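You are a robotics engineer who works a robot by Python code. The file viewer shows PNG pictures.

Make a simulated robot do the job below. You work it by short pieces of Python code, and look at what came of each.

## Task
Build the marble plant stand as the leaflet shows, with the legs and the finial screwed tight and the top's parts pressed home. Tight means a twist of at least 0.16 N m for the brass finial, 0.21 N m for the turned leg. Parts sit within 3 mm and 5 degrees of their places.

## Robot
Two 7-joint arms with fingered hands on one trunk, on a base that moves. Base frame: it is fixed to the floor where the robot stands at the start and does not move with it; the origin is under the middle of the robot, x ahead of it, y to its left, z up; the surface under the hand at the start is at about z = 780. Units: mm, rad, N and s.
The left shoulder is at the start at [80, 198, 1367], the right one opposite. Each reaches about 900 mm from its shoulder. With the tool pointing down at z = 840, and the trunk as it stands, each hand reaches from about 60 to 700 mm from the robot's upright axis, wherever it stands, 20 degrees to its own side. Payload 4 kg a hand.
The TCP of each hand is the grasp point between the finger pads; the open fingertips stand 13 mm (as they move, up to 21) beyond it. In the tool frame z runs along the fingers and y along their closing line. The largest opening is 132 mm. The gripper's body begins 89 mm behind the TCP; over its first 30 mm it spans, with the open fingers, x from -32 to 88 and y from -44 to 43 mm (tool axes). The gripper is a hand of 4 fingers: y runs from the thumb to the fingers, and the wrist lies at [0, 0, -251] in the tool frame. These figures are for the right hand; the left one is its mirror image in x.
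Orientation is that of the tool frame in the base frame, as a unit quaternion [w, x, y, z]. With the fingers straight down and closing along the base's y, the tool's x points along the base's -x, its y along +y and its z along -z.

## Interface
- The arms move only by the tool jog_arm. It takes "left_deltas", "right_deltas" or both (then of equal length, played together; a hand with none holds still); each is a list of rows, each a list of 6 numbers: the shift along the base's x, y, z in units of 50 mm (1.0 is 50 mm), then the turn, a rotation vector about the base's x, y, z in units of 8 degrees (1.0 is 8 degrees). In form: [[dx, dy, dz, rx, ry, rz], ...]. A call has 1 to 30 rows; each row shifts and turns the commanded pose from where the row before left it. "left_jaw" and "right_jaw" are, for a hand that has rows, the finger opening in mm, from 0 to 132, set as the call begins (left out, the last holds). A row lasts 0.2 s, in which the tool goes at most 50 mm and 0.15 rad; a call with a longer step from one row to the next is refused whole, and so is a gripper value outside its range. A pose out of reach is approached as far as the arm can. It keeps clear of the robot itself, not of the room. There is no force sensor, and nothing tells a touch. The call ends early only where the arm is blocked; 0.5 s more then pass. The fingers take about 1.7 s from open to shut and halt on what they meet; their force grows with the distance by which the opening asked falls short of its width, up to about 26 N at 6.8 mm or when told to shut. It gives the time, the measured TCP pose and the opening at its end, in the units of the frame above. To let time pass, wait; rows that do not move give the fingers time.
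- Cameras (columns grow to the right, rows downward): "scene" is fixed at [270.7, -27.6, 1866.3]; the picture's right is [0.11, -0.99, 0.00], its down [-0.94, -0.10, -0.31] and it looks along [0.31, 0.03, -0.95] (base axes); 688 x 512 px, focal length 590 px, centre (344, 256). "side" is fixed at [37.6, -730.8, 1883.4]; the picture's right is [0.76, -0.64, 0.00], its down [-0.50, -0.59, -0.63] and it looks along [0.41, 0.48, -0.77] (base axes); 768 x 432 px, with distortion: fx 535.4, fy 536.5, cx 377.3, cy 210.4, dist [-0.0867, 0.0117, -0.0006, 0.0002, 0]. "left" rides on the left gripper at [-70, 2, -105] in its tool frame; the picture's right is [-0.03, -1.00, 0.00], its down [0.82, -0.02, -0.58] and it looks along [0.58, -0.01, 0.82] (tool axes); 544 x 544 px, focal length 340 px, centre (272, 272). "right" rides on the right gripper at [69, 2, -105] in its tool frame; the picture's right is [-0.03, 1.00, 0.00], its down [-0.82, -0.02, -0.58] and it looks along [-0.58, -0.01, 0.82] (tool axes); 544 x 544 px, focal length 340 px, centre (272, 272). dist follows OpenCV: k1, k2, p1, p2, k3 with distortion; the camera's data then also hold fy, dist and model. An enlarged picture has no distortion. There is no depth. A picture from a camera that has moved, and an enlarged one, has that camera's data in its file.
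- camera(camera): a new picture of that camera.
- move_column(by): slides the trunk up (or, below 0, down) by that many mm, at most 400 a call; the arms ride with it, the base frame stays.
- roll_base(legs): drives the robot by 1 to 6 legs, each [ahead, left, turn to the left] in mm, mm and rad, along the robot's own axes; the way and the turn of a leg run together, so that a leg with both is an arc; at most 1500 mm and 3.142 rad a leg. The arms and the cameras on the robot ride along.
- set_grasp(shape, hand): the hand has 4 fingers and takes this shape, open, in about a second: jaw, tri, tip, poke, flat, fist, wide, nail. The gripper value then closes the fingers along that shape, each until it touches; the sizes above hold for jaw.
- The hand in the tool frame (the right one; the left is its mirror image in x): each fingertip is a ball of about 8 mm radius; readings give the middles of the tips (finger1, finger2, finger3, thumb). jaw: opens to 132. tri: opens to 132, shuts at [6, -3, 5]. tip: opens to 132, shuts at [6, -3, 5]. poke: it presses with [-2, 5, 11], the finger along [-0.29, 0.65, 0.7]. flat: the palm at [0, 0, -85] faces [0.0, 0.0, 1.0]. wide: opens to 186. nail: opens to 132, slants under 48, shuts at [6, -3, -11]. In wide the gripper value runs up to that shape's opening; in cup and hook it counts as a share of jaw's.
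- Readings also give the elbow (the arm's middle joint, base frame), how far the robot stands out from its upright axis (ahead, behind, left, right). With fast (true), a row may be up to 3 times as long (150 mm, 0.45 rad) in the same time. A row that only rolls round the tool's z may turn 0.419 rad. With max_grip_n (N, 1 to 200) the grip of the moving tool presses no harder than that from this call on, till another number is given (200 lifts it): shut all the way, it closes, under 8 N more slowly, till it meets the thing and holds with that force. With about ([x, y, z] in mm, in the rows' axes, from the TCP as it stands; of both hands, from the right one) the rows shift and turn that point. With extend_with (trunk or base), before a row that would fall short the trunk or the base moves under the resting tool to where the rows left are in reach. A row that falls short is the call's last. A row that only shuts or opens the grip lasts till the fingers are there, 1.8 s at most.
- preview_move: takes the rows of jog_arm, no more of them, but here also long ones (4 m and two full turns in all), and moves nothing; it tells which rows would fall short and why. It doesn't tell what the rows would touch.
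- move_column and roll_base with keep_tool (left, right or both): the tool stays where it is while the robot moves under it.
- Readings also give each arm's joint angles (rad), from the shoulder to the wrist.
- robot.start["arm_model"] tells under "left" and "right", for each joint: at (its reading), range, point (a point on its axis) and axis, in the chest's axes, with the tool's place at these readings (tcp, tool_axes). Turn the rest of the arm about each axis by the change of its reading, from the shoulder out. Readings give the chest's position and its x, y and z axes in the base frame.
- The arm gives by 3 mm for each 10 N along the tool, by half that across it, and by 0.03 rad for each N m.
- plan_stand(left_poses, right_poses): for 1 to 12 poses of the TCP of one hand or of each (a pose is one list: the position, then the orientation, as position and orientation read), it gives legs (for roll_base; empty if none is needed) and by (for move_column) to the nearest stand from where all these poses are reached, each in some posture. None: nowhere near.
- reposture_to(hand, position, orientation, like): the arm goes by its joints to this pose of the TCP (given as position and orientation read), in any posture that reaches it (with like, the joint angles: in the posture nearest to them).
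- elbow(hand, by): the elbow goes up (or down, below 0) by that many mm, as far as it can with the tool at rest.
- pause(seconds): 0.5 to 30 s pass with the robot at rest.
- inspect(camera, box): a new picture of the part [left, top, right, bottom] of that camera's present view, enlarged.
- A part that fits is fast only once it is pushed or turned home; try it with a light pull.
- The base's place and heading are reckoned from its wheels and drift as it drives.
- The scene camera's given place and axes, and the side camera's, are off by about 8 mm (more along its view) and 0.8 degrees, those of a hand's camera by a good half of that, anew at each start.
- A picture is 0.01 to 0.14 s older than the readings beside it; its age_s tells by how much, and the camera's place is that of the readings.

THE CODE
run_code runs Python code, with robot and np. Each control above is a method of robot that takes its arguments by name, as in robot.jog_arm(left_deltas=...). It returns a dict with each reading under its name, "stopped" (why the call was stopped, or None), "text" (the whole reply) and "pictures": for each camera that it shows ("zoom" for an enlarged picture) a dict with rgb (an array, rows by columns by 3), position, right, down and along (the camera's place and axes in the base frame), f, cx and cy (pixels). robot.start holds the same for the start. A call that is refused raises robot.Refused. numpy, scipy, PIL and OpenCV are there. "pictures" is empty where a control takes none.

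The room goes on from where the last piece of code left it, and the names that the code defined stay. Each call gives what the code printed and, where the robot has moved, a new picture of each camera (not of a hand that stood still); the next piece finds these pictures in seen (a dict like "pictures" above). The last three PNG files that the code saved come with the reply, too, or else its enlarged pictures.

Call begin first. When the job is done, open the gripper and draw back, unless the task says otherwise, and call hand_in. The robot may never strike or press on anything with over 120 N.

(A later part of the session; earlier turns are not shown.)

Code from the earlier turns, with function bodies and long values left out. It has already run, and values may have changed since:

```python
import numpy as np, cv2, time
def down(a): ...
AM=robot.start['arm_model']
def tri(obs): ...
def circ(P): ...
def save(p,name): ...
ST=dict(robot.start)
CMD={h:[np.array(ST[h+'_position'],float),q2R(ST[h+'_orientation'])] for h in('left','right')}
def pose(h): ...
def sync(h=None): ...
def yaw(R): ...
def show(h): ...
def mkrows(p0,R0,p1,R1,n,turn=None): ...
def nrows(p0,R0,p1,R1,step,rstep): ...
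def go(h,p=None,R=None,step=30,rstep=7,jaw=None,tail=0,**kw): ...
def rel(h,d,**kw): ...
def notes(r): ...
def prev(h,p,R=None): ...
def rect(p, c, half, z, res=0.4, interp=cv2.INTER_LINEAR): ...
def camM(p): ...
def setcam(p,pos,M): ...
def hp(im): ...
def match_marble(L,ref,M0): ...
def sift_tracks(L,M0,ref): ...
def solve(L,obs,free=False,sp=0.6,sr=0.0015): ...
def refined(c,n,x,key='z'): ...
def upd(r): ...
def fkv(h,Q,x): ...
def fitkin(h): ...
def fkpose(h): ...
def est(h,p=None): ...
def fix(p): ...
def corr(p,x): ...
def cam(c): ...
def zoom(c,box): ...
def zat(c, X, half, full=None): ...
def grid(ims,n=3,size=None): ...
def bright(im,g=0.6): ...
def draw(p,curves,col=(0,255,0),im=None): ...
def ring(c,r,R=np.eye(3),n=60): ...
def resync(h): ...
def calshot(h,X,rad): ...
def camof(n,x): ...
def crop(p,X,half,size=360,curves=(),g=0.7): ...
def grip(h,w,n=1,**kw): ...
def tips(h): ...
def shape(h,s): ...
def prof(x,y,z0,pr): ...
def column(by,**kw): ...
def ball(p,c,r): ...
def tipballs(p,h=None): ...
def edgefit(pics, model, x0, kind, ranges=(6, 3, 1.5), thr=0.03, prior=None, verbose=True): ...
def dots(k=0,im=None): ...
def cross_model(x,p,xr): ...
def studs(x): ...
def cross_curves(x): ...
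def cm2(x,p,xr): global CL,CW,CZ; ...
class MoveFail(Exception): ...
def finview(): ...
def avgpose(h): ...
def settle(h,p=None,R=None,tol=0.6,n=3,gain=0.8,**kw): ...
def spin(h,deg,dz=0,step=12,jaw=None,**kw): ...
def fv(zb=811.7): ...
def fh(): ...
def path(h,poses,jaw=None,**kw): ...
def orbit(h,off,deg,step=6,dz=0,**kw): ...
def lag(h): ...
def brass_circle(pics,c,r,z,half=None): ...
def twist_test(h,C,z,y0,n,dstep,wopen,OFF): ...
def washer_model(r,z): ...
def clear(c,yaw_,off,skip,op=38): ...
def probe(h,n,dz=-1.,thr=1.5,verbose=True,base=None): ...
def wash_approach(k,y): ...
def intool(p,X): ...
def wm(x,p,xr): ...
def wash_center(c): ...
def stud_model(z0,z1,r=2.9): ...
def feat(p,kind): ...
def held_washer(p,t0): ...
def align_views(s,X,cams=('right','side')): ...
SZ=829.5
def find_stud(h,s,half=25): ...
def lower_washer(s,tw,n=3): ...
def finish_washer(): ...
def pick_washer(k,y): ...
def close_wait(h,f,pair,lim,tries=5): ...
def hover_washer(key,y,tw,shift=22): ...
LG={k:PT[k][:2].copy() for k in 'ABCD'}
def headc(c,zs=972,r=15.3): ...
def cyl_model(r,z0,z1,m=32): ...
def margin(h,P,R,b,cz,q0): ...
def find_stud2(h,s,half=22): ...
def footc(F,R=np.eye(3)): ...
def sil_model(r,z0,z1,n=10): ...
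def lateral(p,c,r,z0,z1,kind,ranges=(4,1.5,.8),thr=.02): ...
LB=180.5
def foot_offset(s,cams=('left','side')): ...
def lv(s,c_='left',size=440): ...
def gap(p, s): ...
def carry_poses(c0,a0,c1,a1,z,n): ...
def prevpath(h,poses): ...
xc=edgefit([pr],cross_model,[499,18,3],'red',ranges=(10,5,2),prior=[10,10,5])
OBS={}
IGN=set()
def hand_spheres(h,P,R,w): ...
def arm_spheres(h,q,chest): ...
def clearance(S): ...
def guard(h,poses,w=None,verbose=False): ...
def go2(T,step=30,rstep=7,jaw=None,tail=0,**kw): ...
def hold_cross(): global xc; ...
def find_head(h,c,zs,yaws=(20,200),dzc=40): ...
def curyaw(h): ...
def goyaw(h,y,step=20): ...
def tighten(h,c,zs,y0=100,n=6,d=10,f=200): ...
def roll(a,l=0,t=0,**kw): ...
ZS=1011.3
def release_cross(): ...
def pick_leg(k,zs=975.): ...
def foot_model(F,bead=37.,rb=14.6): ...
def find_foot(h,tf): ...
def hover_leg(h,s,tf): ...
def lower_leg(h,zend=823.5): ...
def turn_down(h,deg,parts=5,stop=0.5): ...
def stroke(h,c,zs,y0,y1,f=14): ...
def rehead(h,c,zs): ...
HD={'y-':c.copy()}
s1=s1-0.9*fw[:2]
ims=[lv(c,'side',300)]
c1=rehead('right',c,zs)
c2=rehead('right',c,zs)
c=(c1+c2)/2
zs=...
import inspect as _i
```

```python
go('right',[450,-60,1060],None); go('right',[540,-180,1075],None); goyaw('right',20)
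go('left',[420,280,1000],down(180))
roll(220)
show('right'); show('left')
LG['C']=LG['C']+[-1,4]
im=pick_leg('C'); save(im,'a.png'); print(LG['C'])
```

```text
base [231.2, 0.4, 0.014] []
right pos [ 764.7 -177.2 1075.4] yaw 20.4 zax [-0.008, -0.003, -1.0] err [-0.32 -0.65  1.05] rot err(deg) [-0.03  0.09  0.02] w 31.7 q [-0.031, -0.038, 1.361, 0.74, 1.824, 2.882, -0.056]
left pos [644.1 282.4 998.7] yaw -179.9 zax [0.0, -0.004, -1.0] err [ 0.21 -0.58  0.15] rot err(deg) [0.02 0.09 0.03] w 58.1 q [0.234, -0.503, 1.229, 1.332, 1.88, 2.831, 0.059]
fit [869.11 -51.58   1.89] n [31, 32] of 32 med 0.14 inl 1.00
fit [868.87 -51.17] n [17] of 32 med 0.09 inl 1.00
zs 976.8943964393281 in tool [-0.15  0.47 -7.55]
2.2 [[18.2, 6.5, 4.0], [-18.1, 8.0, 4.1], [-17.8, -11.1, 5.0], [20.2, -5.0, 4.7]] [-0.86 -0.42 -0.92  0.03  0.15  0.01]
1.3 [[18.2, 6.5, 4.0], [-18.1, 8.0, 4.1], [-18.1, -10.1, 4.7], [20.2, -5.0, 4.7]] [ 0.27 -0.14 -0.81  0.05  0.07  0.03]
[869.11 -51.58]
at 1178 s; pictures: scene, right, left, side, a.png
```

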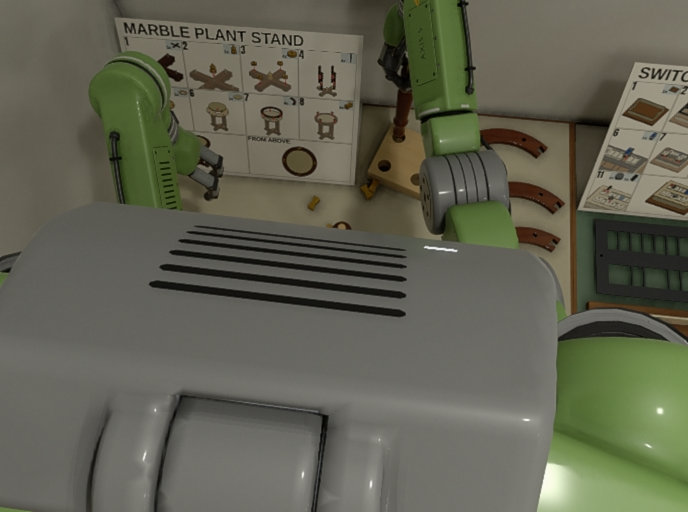

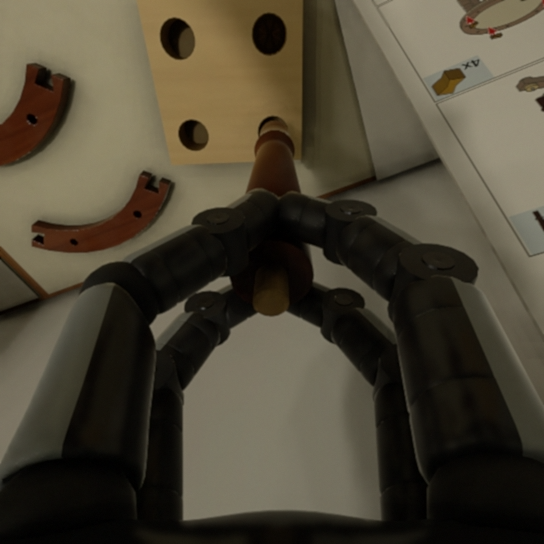

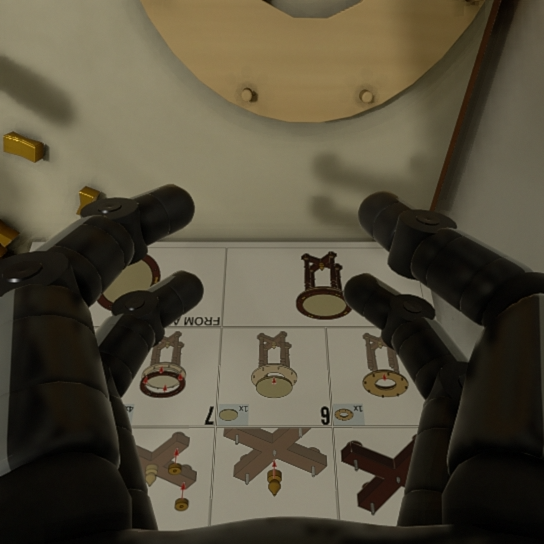

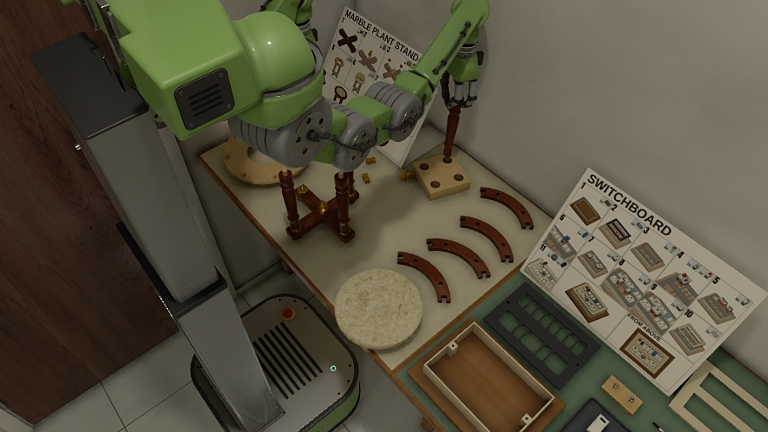

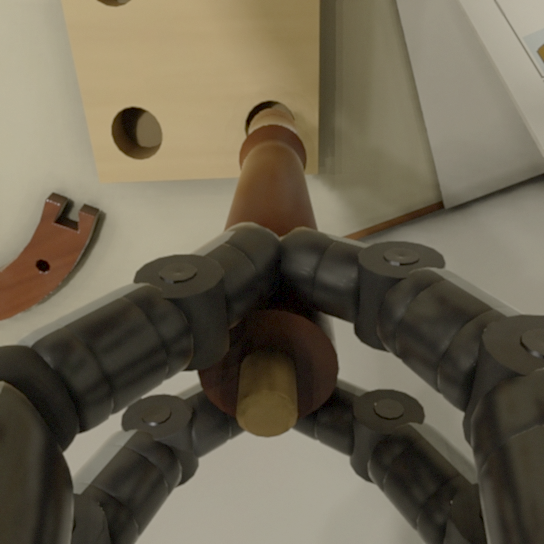

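```python
P,R=avgpose('right'); print(P)
z=zat('right',P+[0,0,8],30)
zs=P[2]+7.5
im1=draw(z,[ring([P[0],P[1],zs],15),ring([P[0],P[1],zs+14.5],6),ring([P[0],P[1],zs],6)],im=bright(z))
s=zat('side',P+[0,0,-90],170)
im2=draw(s,[np.array([P+[0,0,22],P+[0,0,-180.5]]),ring(P+[0,0,-180.5],11),ring(P+[0,0,7.5],15)],im=bright(s))
z3=zat('right',P+[0,0,-170],35); im3=draw(z3,[ring(P+R@[0,0,180.5],11)],im=bright(z3))
save(grid([im1,im3],2),'a.png'); save(im2,'b.png')
```

```text
[ 869.59  -51.45 1018.58]
at 1178 s; pictures: a.png, b.png
```

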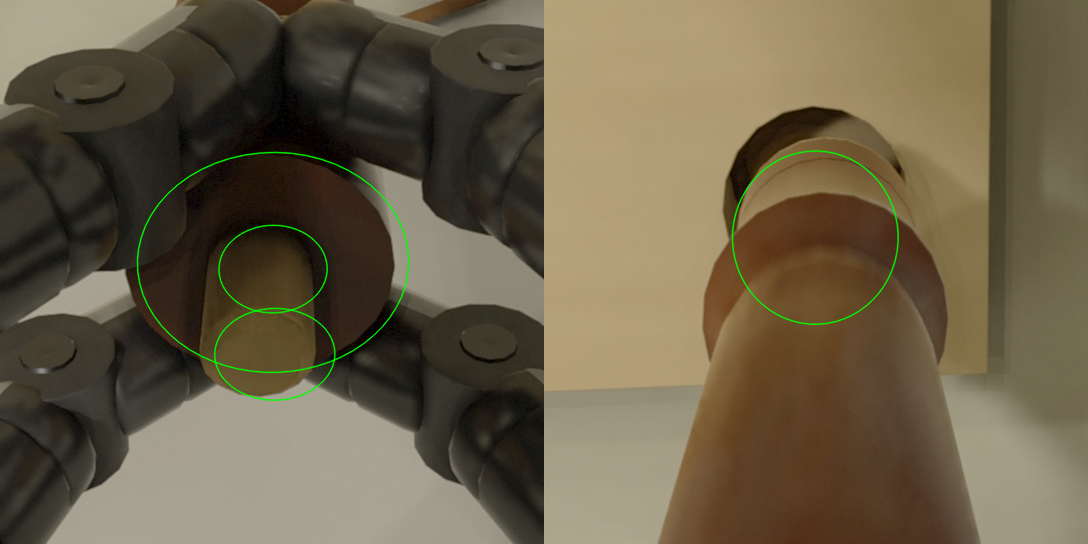

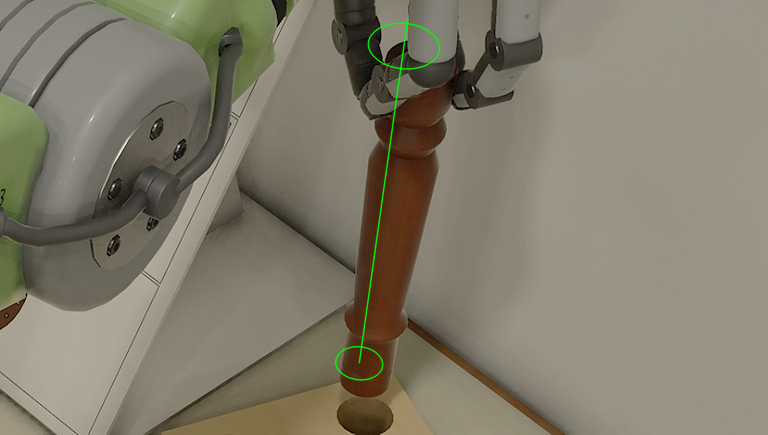

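```python
go('right',[860,-70,1032],None,step=12); go('right',[800,-130,1032],None,step=20); go('right',[790,-130,1032],None,step=20)
print(ST['right_width'],tips('right').tolist())
roll(-150)
show('right'); show('left')
```

```text
1.1 [[18.2, 6.5, 4.0], [-17.8, 6.6, 3.5], [-18.1, -10.1, 4.7], [20.2, -5.0, 4.7]]
base [80.6, -1.1, 0.016] []
right pos [ 637.1 -130.2 1034.4] yaw -19.0 zax [-0.004, 0.003, -1.0] err [-0.61  1.2  -0.08] rot err(deg) [-0.    0.06 -0.03] w 1.1 q [-0.122, 0.185, 0.871, 1.002, 1.852, 2.859, 0.747]
left pos [ 489.7  281.5 1000.1] yaw -179.8 zax [0.006, -0.004, -1.0] err [-0.27  0.3  -0.31] rot err(deg) [ 0.01 -0.06 -0.03] w 58.1 q [0.234, -0.499, 1.22, 1.335, 1.881, 2.829, 0.063]
at 1184 s; pictures: scene, right, left, side
```

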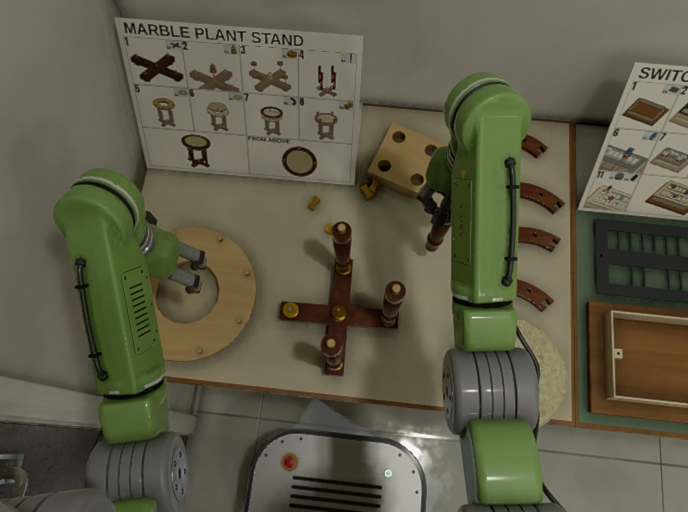

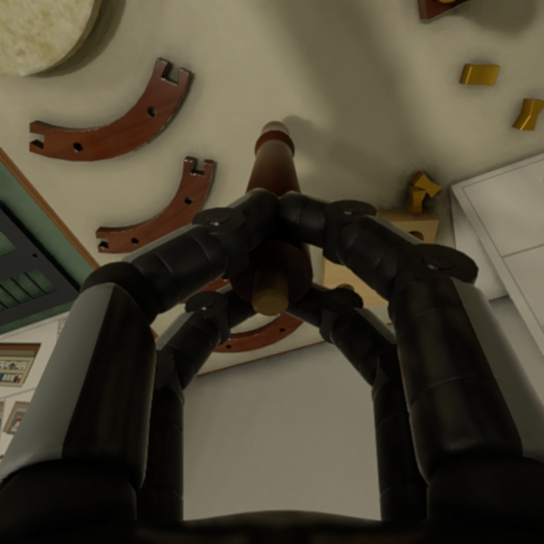

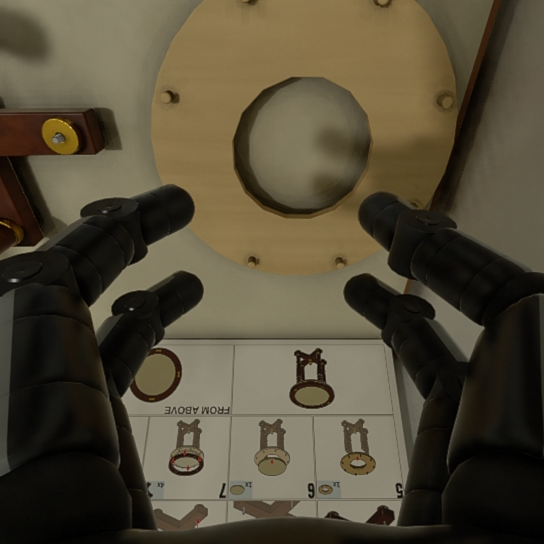

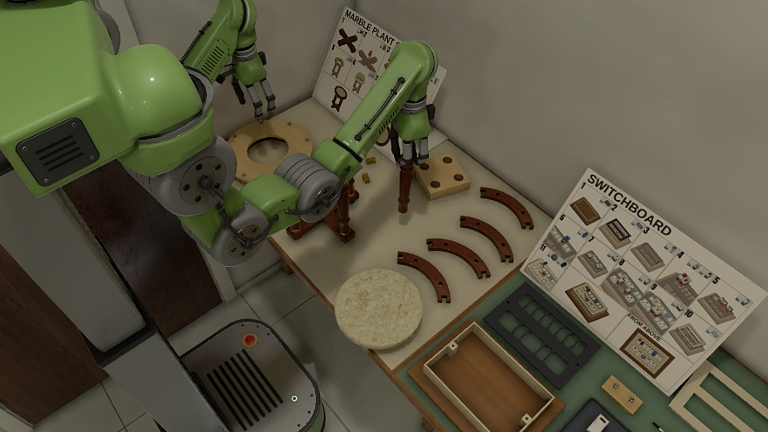

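```python
go('left',[480,310,1000],None)
go('right',[668,-40,1040],None,step=20); go('right',[665,70,1040],None,step=20); go('right',[610,128,1040],None,step=20)
roll(-72)
show('right'); show('left')
s=studs(xc)['y+'][:2]; print(s)
p=cam('right'); pl=cam('left')
save(grid([draw(p,cross_curves(xc),im=bright(p)),draw(pl,cross_curves(xc),im=bright(pl))],2),'a.png')
```

```text
base [4.9, -1.9, 0.016] []
right pos [ 534.6  128.6 1042. ] yaw -18.9 zax [0.001, 0.006, -1.0] err [0.07 0.69 0.51] rot err(deg) [ 0.13  0.02 -0.04] w 1.0 q [-0.613, 0.67, 0.307, 1.047, 1.97, 2.731, 1.354]
left pos [ 404.8  307.9 1000.2] yaw -179.9 zax [0.006, -0.008, -1.0] err [ 0.28  0.21 -0.37] rot err(deg) [-0.1   0.11 -0.15] w 58.1 q [0.318, -0.532, 1.271, 1.318, 1.885, 2.826, -0.017]
[496.91 107.22]
at 1191 s; pictures: scene, right, left, side, a.png
```

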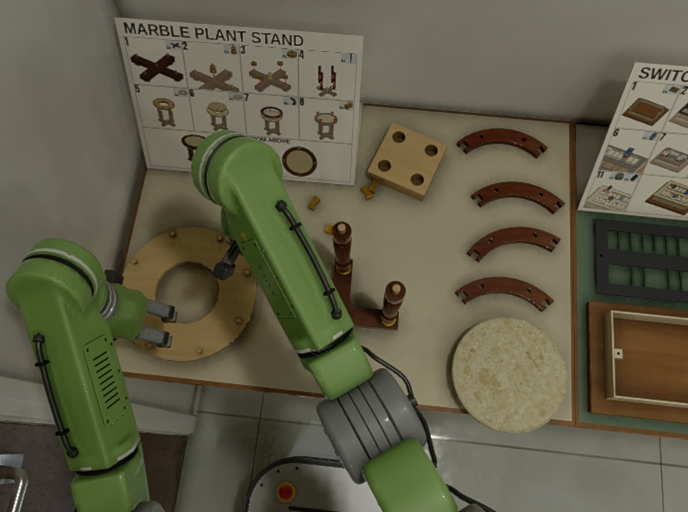

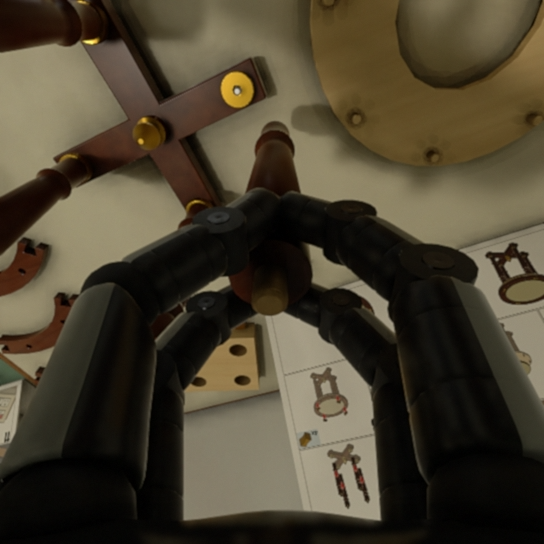

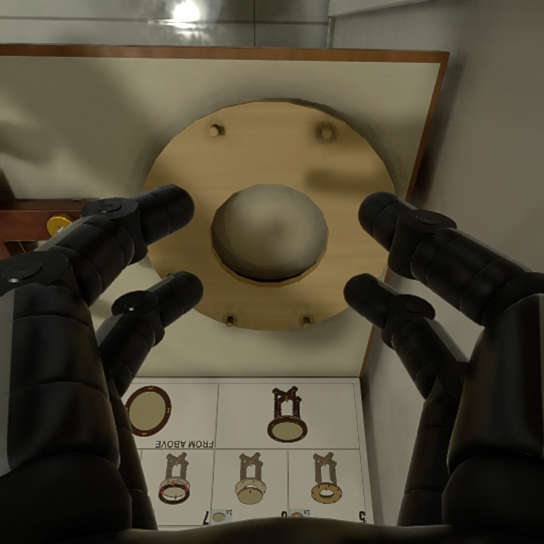

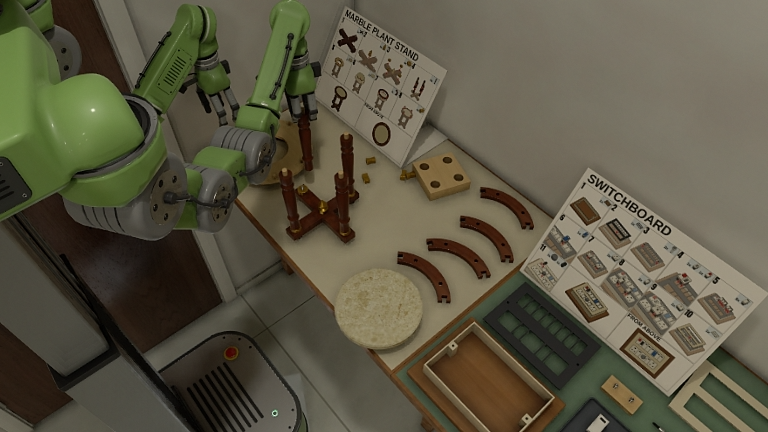

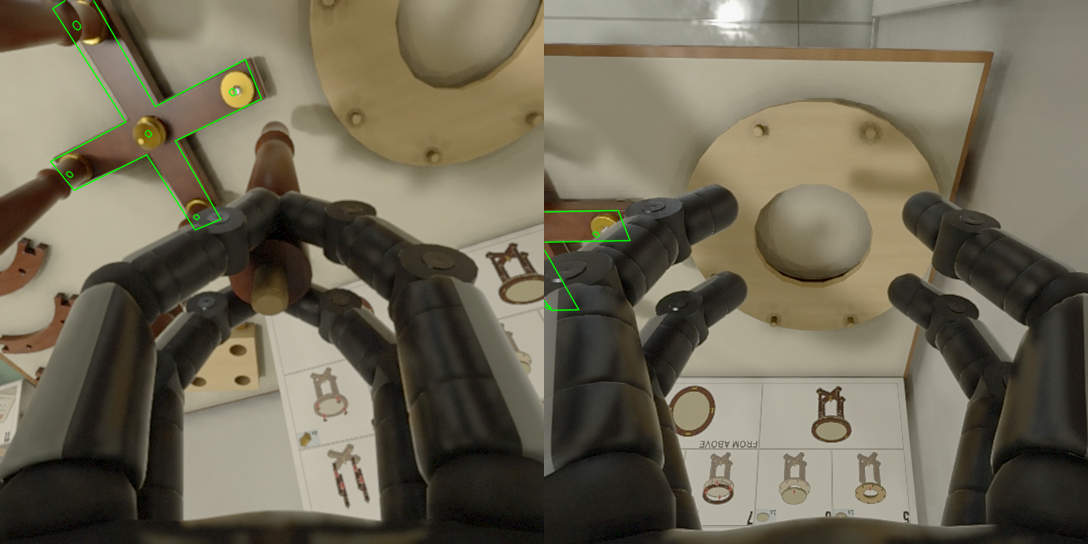

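```python
print(AM['right']['range'],AM['left']['range'])
p=cam('right'); xc=edgefit([p],cross_model,xc,'red',ranges=(8,4,1.5),prior=[10,10,3]); s=studs(xc)['y+'][:2]; print(s)
go('right',[*(s+[0,0]),1040],None,step=15)
goyaw('right',200)
R0=CMD['right'][1]; fw=R0@[-1,0,0]
settle('right',np.r_[s,SZ+8+LB]+20*fw,R0,step=10)
tf,i1=find_foot('right',np.array([0,0,LB]))
s2,i2=find_stud2('right',s); print(s2); show('right')
save(grid([i1,i2],2),'a.png')
```

```text
[[-1.8675, 1.8675], [-1.15192, 2.16421], [-0.45379, 1.65806], [0.03491, 2.56563], [-2.86234, 2.86234], [-2.86234, 2.86234], [-3.00197, 3.00197]] [[-1.8675, 1.8675], [-1.15192, 2.16421], [-0.45379, 1.65806], [0.03491, 2.56563], [-2.86234, 2.86234], [-2.86234, 2.86234], [-3.00197, 3.00197]]
fit [500.78  24.12   2.29] n [60] of 82 med 0.34 inl 0.59
[497.3  111.15]
fit [481.63 103.11] n [29] of 31 med 0.37 inl 0.55
foot in tool [  2.18   0.95 180.51]
fit [493.51 111.72] n [25] of 25 med 0.17 inl 1.00
[493.51 111.72]
right pos [ 478.8  103.6 1018.5] yaw -160.0 zax [0.003, -0.006, -1.0] err [ 0.29 -0.71  0.5 ] rot err(deg) [-0.11 -0.1   0.04] w 1.0 q [-0.649, 0.086, 1.34, 0.394, 2.299, 2.295, -2.096]
at 1198 s; pictures: scene, right, left, side, a.png
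```

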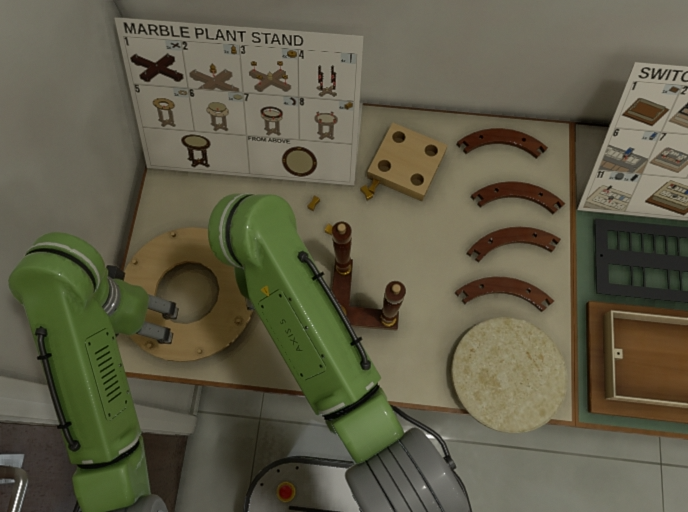

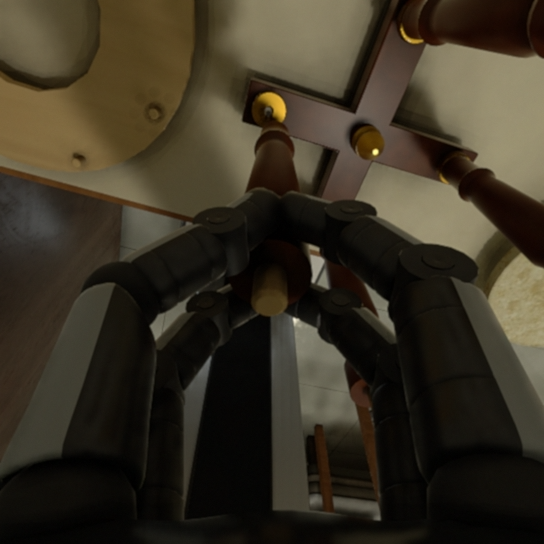

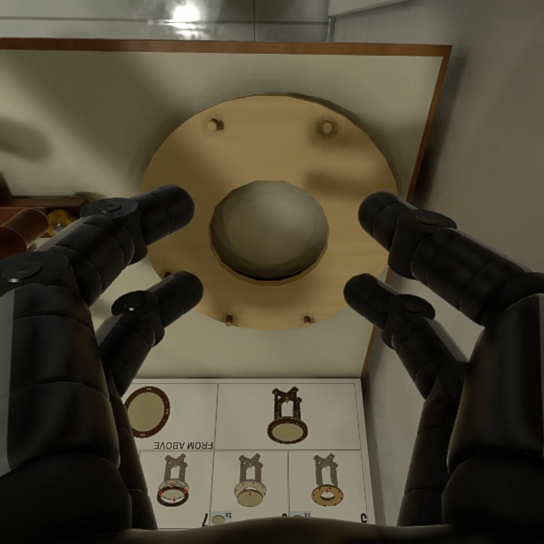

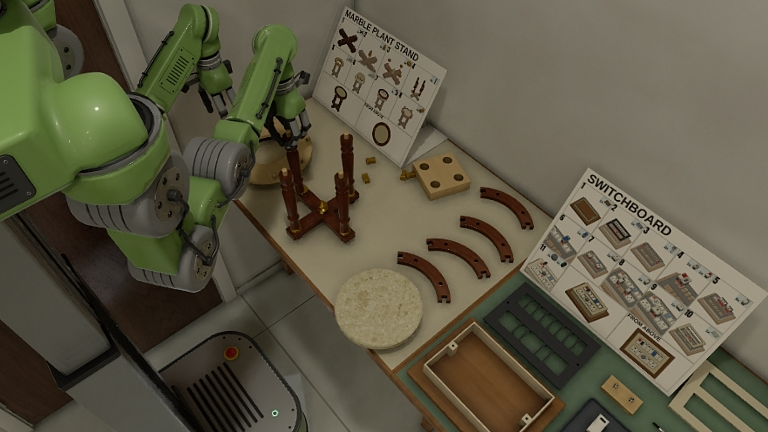

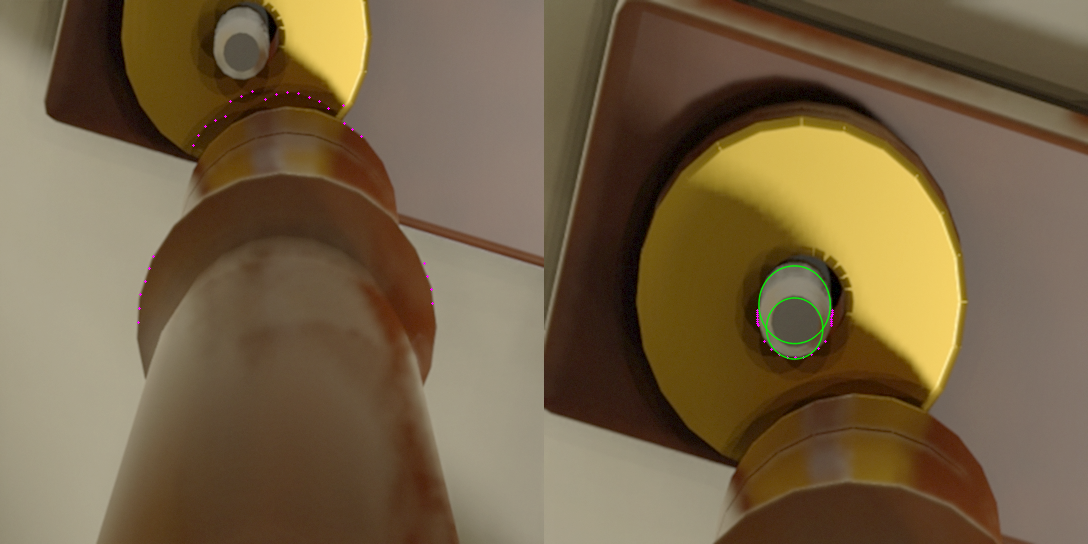

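```python
print(ST['chest position'],ST['right_elbow'] if 'right_elbow' in ST else [k for k in ST])
settle('right',np.r_[s2,SZ+8+LB]+45*fw+[0,22,0],R0,step=10)
tf,i1=find_foot('right',np.array([0.5,1,LB]))
settle('right',np.r_[s2,SZ+8+LB]+22*fw,R0,step=10)
s3,i2=find_stud2('right',s2); print(s3); show('right')
z=zat('right',np.r_[s3,SZ]+10*fw,30); F=z['P']+z['R']@tf
save(grid([i1,i2,draw(z,[ring(F,11.8),ring([*s3,SZ],2.3)],im=bright(z))],3),'a.png')
```

```text
[9.4, 0.1, 1385.9] [236.0, -85.4, 1229.7]
fit [451.53 116.7 ] n [31] of 31 med 0.13 inl 0.82
foot in tool [  0.78   1.36 180.5 ]
fit [493.67 111.31] n [25] of 25 med 0.15 inl 1.00
[493.67 111.31]
right pos [ 472.4  103.6 1018.1] yaw -160.2 zax [-0.002, -0.002, -1.0] err [-0.44 -0.6   0.1 ] rot err(deg) [ 0.08  0.17 -0.19] w 1.0 q [-0.654, 0.061, 1.356, 0.408, 2.295, 2.306, -2.091]
at 1202 s; pictures: scene, right, side, a.png
```

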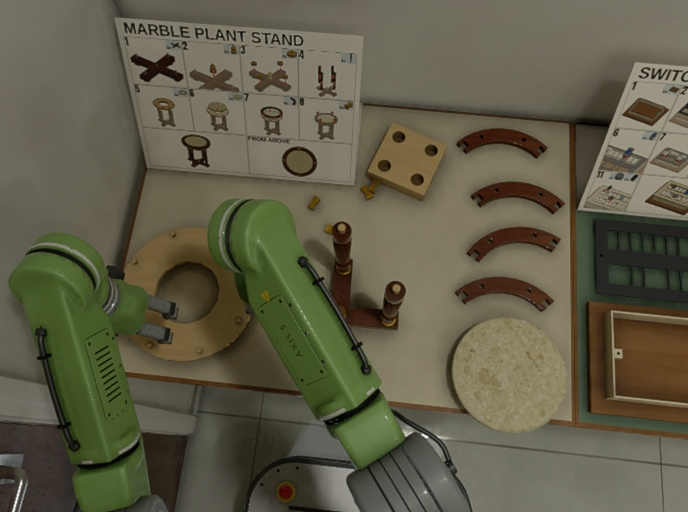

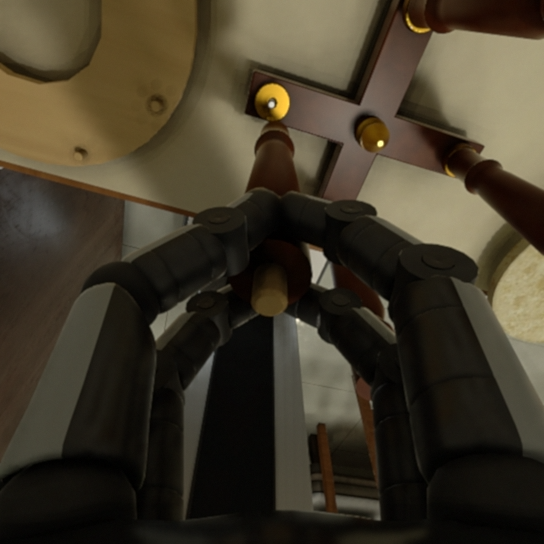

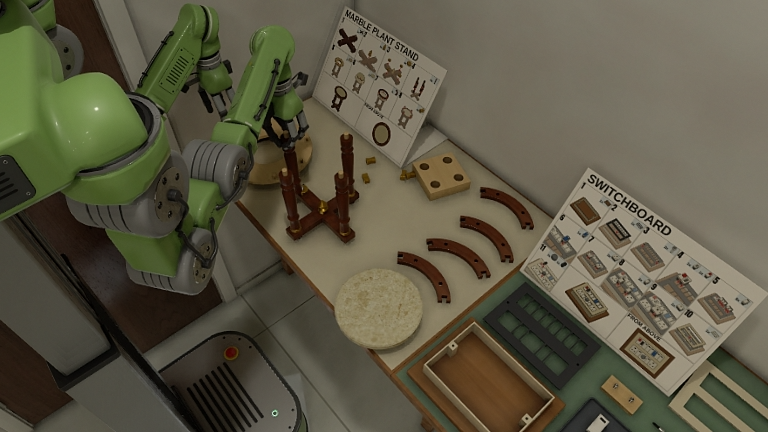

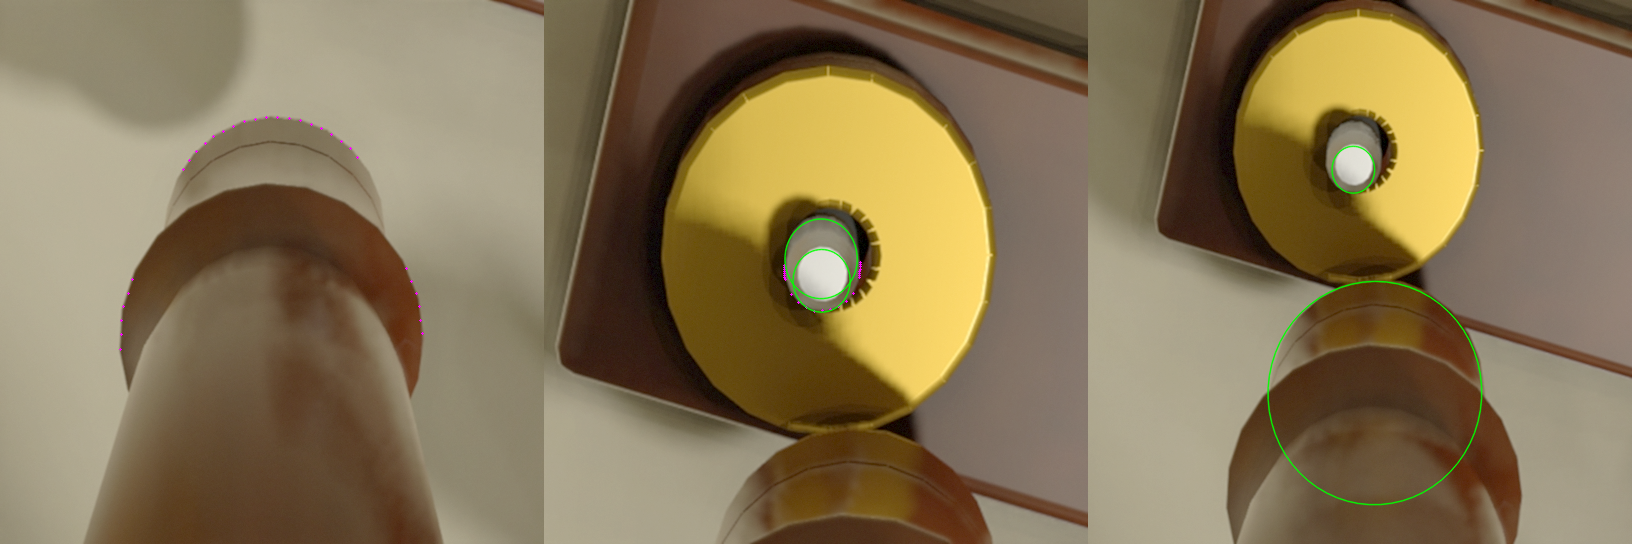

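```python
s=s3-0.9*fw[:2]
hover_leg('right',s,tf)
lower_leg('right')
save(bright(zat('side',np.r_[s,830],45)),'a.png')
```

```text
foot err [0.03 0.35] tilt [ 0.21 -0.33]
foot cmd 824.5 [-0.4 -0.4  0.2 -0.1 -0.3 -0.4  0.5  1.5  2.4] [ 0.03 -0.73  2.37  0.12  0.15 -0.14]
at 1207 s; pictures: scene, right, side, a.png
```

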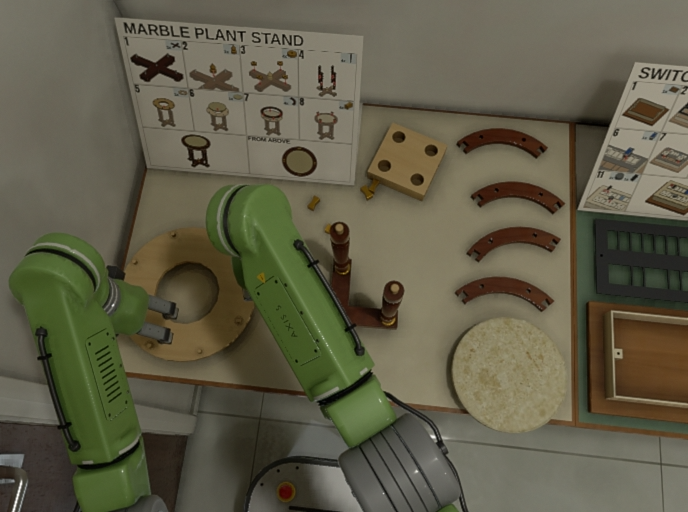

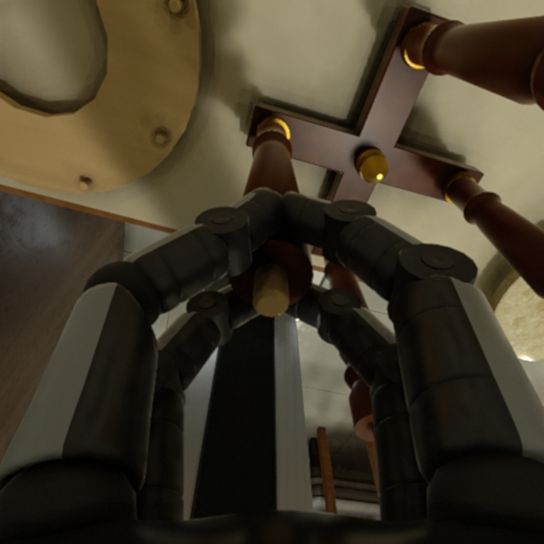

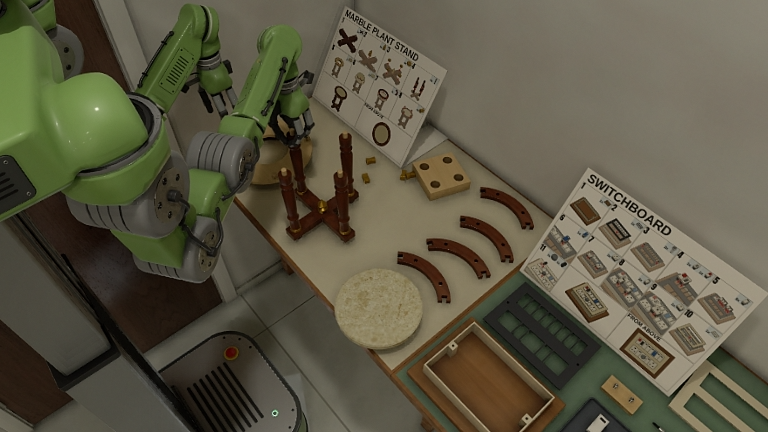

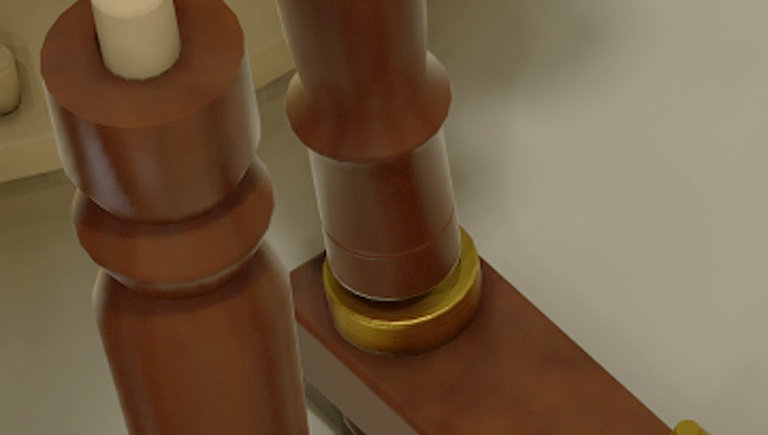

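```python
b=[280,190,440,380]
z0=zoom('scene',b)
rel('right',[0,0,1.5]); print(lag('right'))
z1=zoom('scene',b)
d=np.abs(z0['rgb'].astype(int)-z1['rgb']).clip(0,85).astype(np.uint8)*3
save(grid([z0,z1,d],3),'a.png')
```

```text
[ 0.14 -0.74  0.71  0.15  0.14 -0.11]
at 1208 s; pictures: scene, side
```

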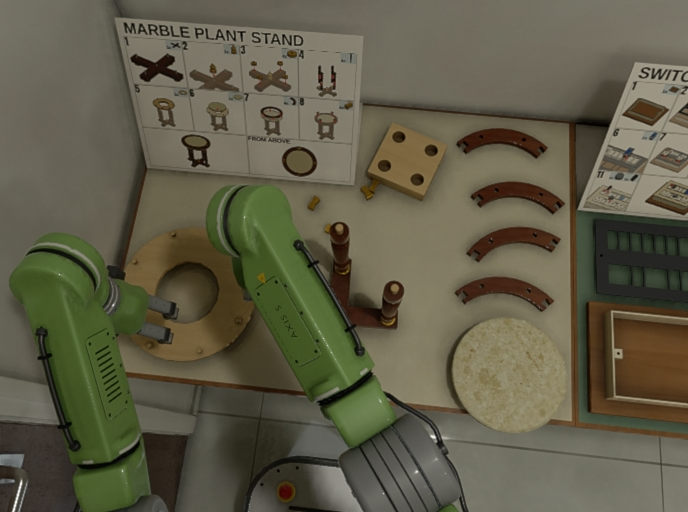

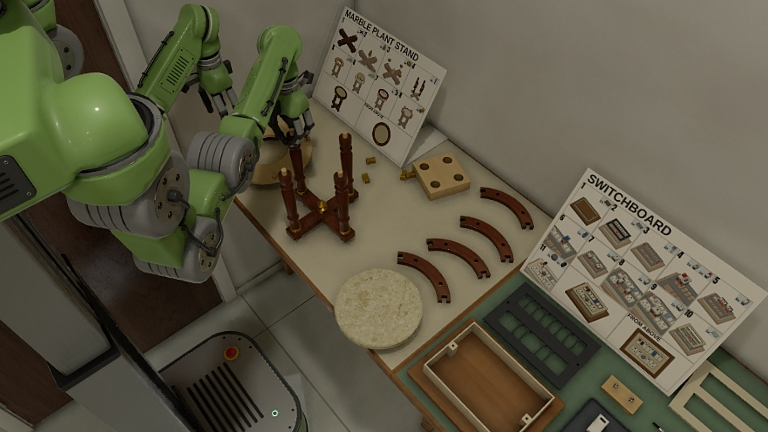

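View a.png

```text
The path a.png is not an absolute path, it should start with `/`. Maybe you meant /a.png?
```

```python
import os; print(os.getcwd(), os.path.getmtime('a.png'), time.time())
p=cam('right'); x2=edgefit([p],cross_model,xc,'red',ranges=(8,4,1.5),prior=[10,10,3]); print(xc,x2)
save(grid([z0,z1,d],3),'b.png')
save(draw(p,cross_curves(x2),im=bright(p)),'c.png')
```

```text
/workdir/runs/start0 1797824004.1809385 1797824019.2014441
fit [497.51  26.68   3.43] n [51] of 82 med 0.24 inl 0.70
[500.78  24.12   2.29] [497.51  26.68   3.43]
at 1208 s; pictures: c.png
```

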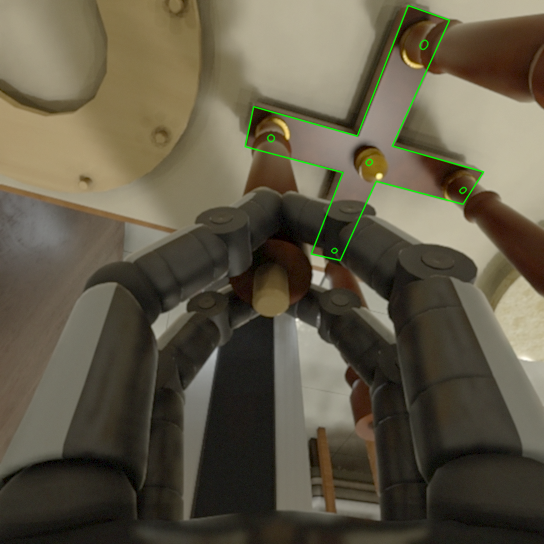

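```python
rel('right',[0,-0.5,-0.5])
z0=zoom('scene',b)
for k in range(2):
    spin('right',-20,-20/360); print(lag('right'),tips('right')[:,1])
z1=zoom('scene',b)
d=np.abs(z0['rgb'].astype(int)-z1['rgb']).clip(0,85).astype(np.uint8)*3
save(grid([z0,z1,d],3,size=400),'a.png')
```

```text
[-0.75  0.17  1.14  0.19  0.25  0.11] [  5.7   6.2 -10.4  -2.7]
[-1.05  0.32  1.36  0.32  0.18  0.17] [  5.7   6.2 -10.4  -2.7]
at 1209 s; pictures: scene, right, side, a.png
```

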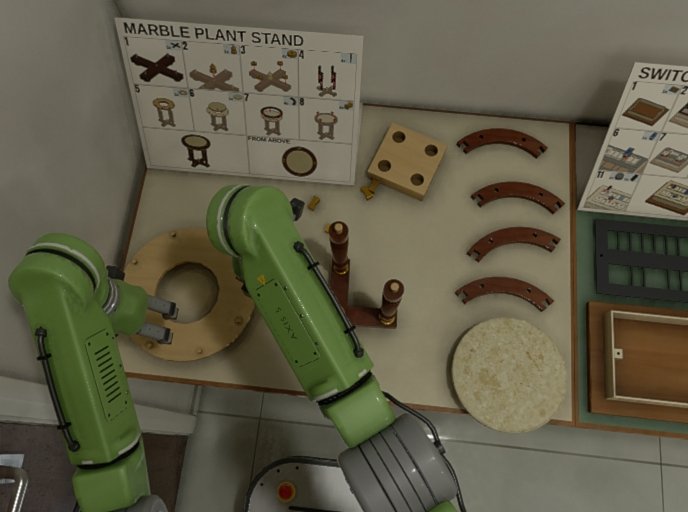

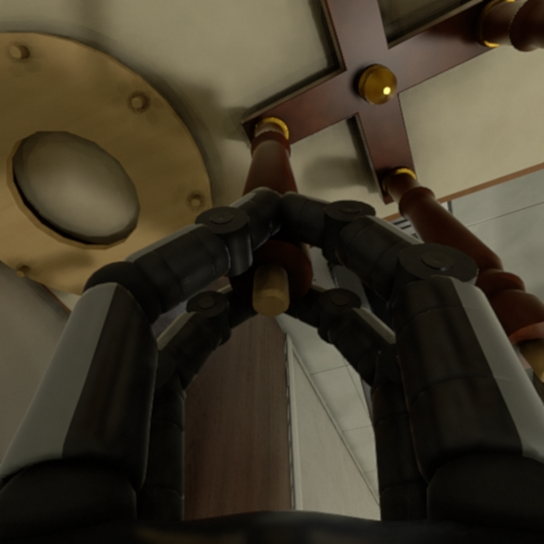

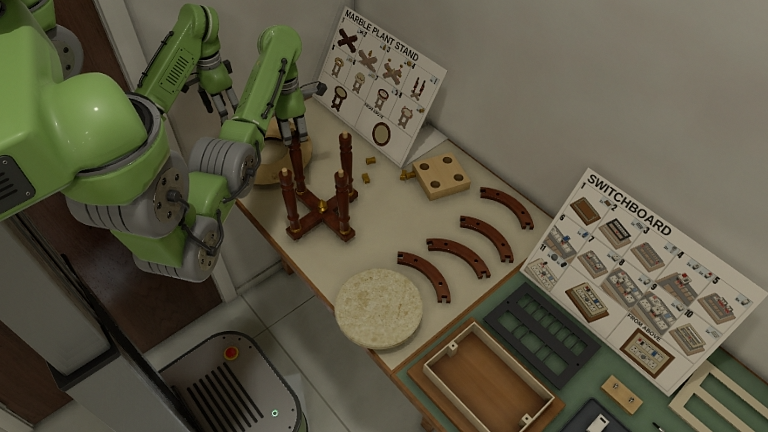

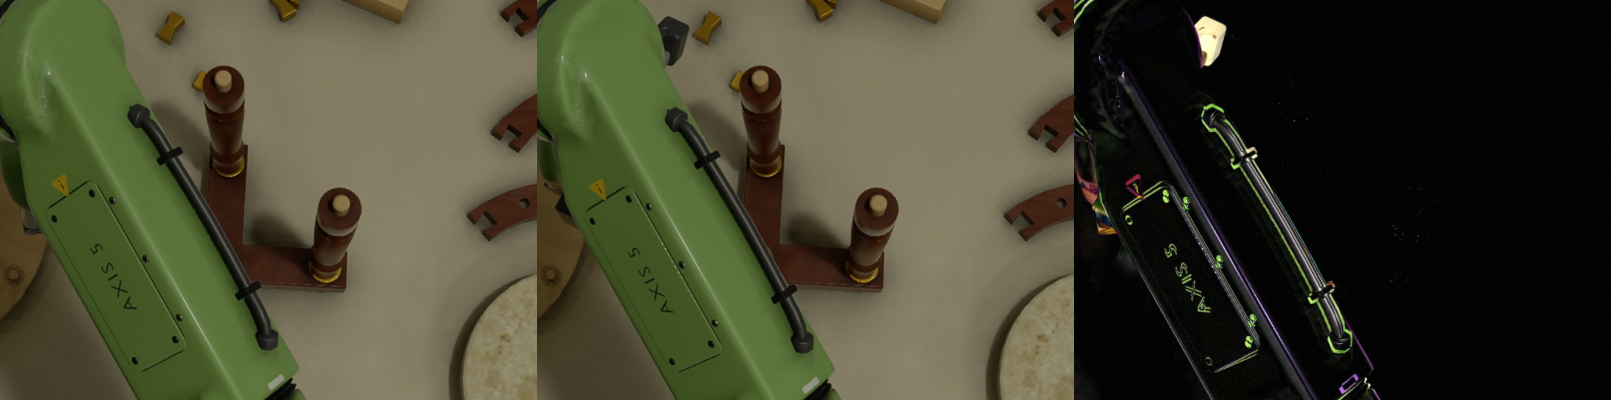

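```python
bw=[375,272,415,330]
def watch(ref):
    z=zoom('scene',bw); a=cv2.cvtColor(ref['rgb'],cv2.COLOR_RGB2GRAY).astype(np.float32); b_=cv2.cvtColor(z['rgb'],cv2.COLOR_RGB2GRAY).astype(np.float32)
    H,W=a.shape; m=int(.15*min(H,W)); r=cv2.matchTemplate(b_,a[m:-m,m:-m],cv2.TM_CCOEFF_NORMED); _,mx,_,loc=cv2.minMaxLoc(r)
    return np.round((np.array(loc)-m)*900/ref['f'],1),round(mx,2)
wref=zoom('scene',bw)
for k in range(5):
    spin('right',-51,-51/360); w=watch(wref); print(lag('right'),tips('right')[:,1],w)
    if np.abs(w[0]).max()>4: break
print(curyaw('right'))
```

```text
[-2.13  1.5   0.75  0.33  0.08  0.06] [ 5.7  6.2 -8.7 -2.7] (array([ 0.2, -0.2]), 1.0)
[-0.12  1.96  1.67  0.23 -0.19 -0.01] [ 5.7  6.2 -8.7 -2.7] (array([ 0.9, -0.5]), 0.99)
[-0.2   2.08  1.69 -0.03 -0.09  0.04] [ 5.7  6.2 -8.7 -2.7] (array([ 1. , -0.5]), 0.99)
[-0.1   1.63  0.89 -0.11 -0.13 -0.01] [ 5.7  6.2 -8.7 -2.7] (array([0.5, 0.2]), 1.0)
[ 0.18 -0.45  2.12 -0.24  0.05 -0.01] [ 5.7  6.2 -8.7 -2.7] (array([0.7, 0.3]), 1.0)
-95.0
at 1216 s; pictures: scene, right, side, 2255_zoom.png, 2258_zoom.png, 2261_zoom.png
```

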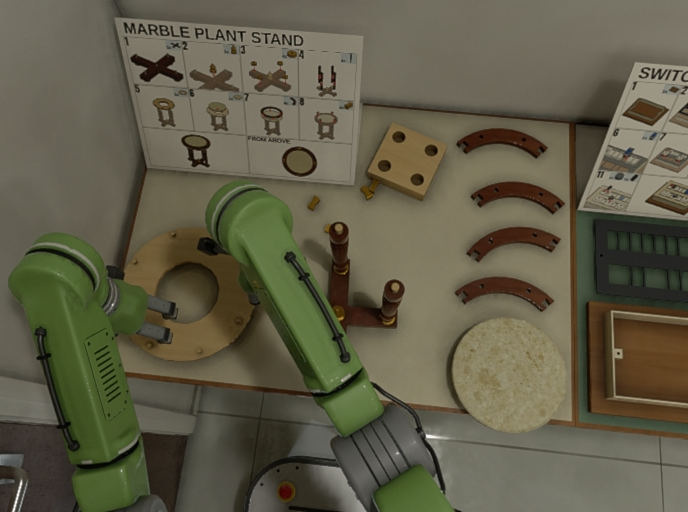

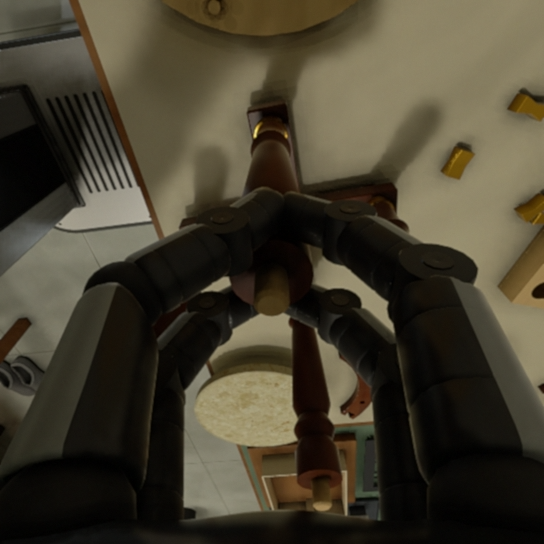

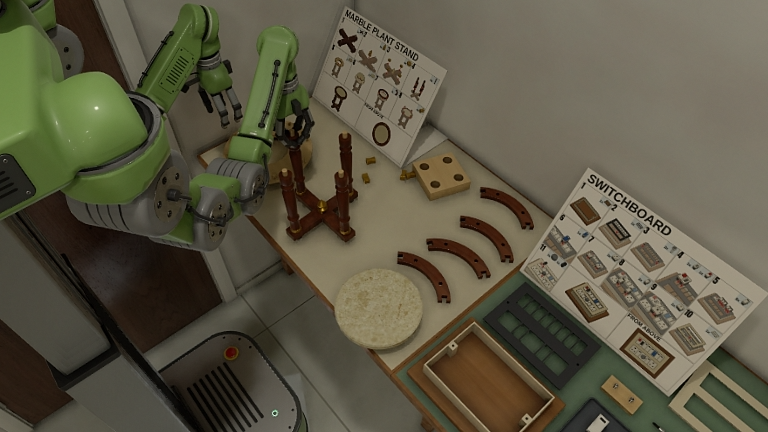

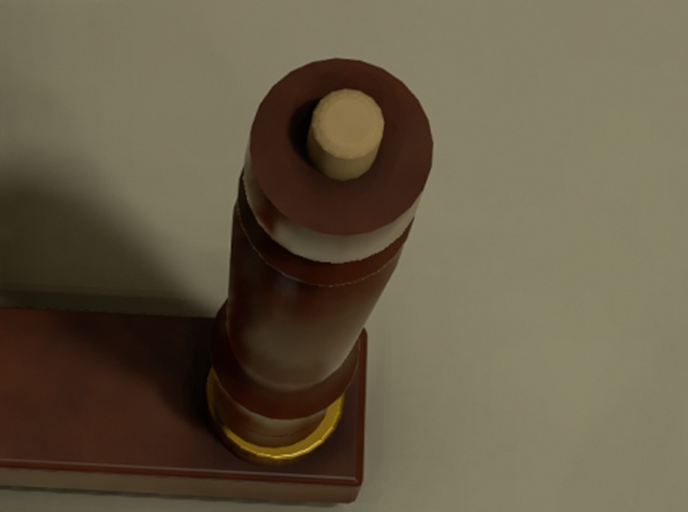

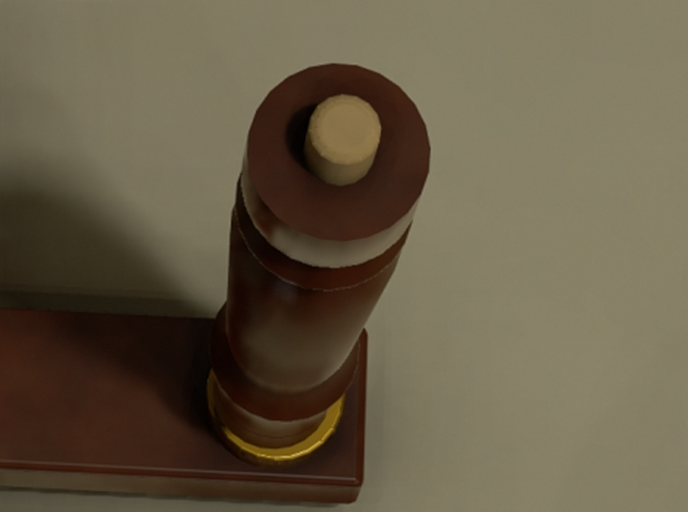

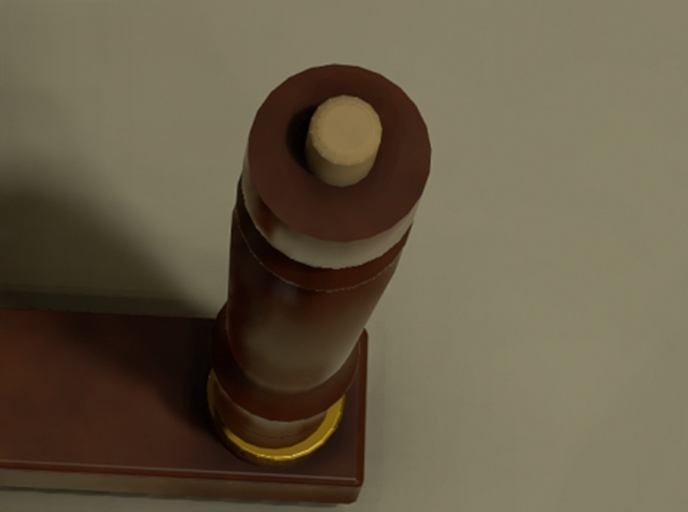

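```python
grip('right',32,n=2,max_grip_n=200); print(lag('right'),watch(wref))
P,R=avgpose('right'); print(P)
cp=rehead('right',P[:2],1015.); print(cp); im=dots()
save(im,'a.png')
```

```text
[ 1.01  0.91  0.46 -0.16  0.09  0.13] (array([0.5, 0. ]), 1.0)
[ 494.1   113.7  1005.63]
[492.72 115.16]
at 1218 s; pictures: scene, right, side, a.png
```

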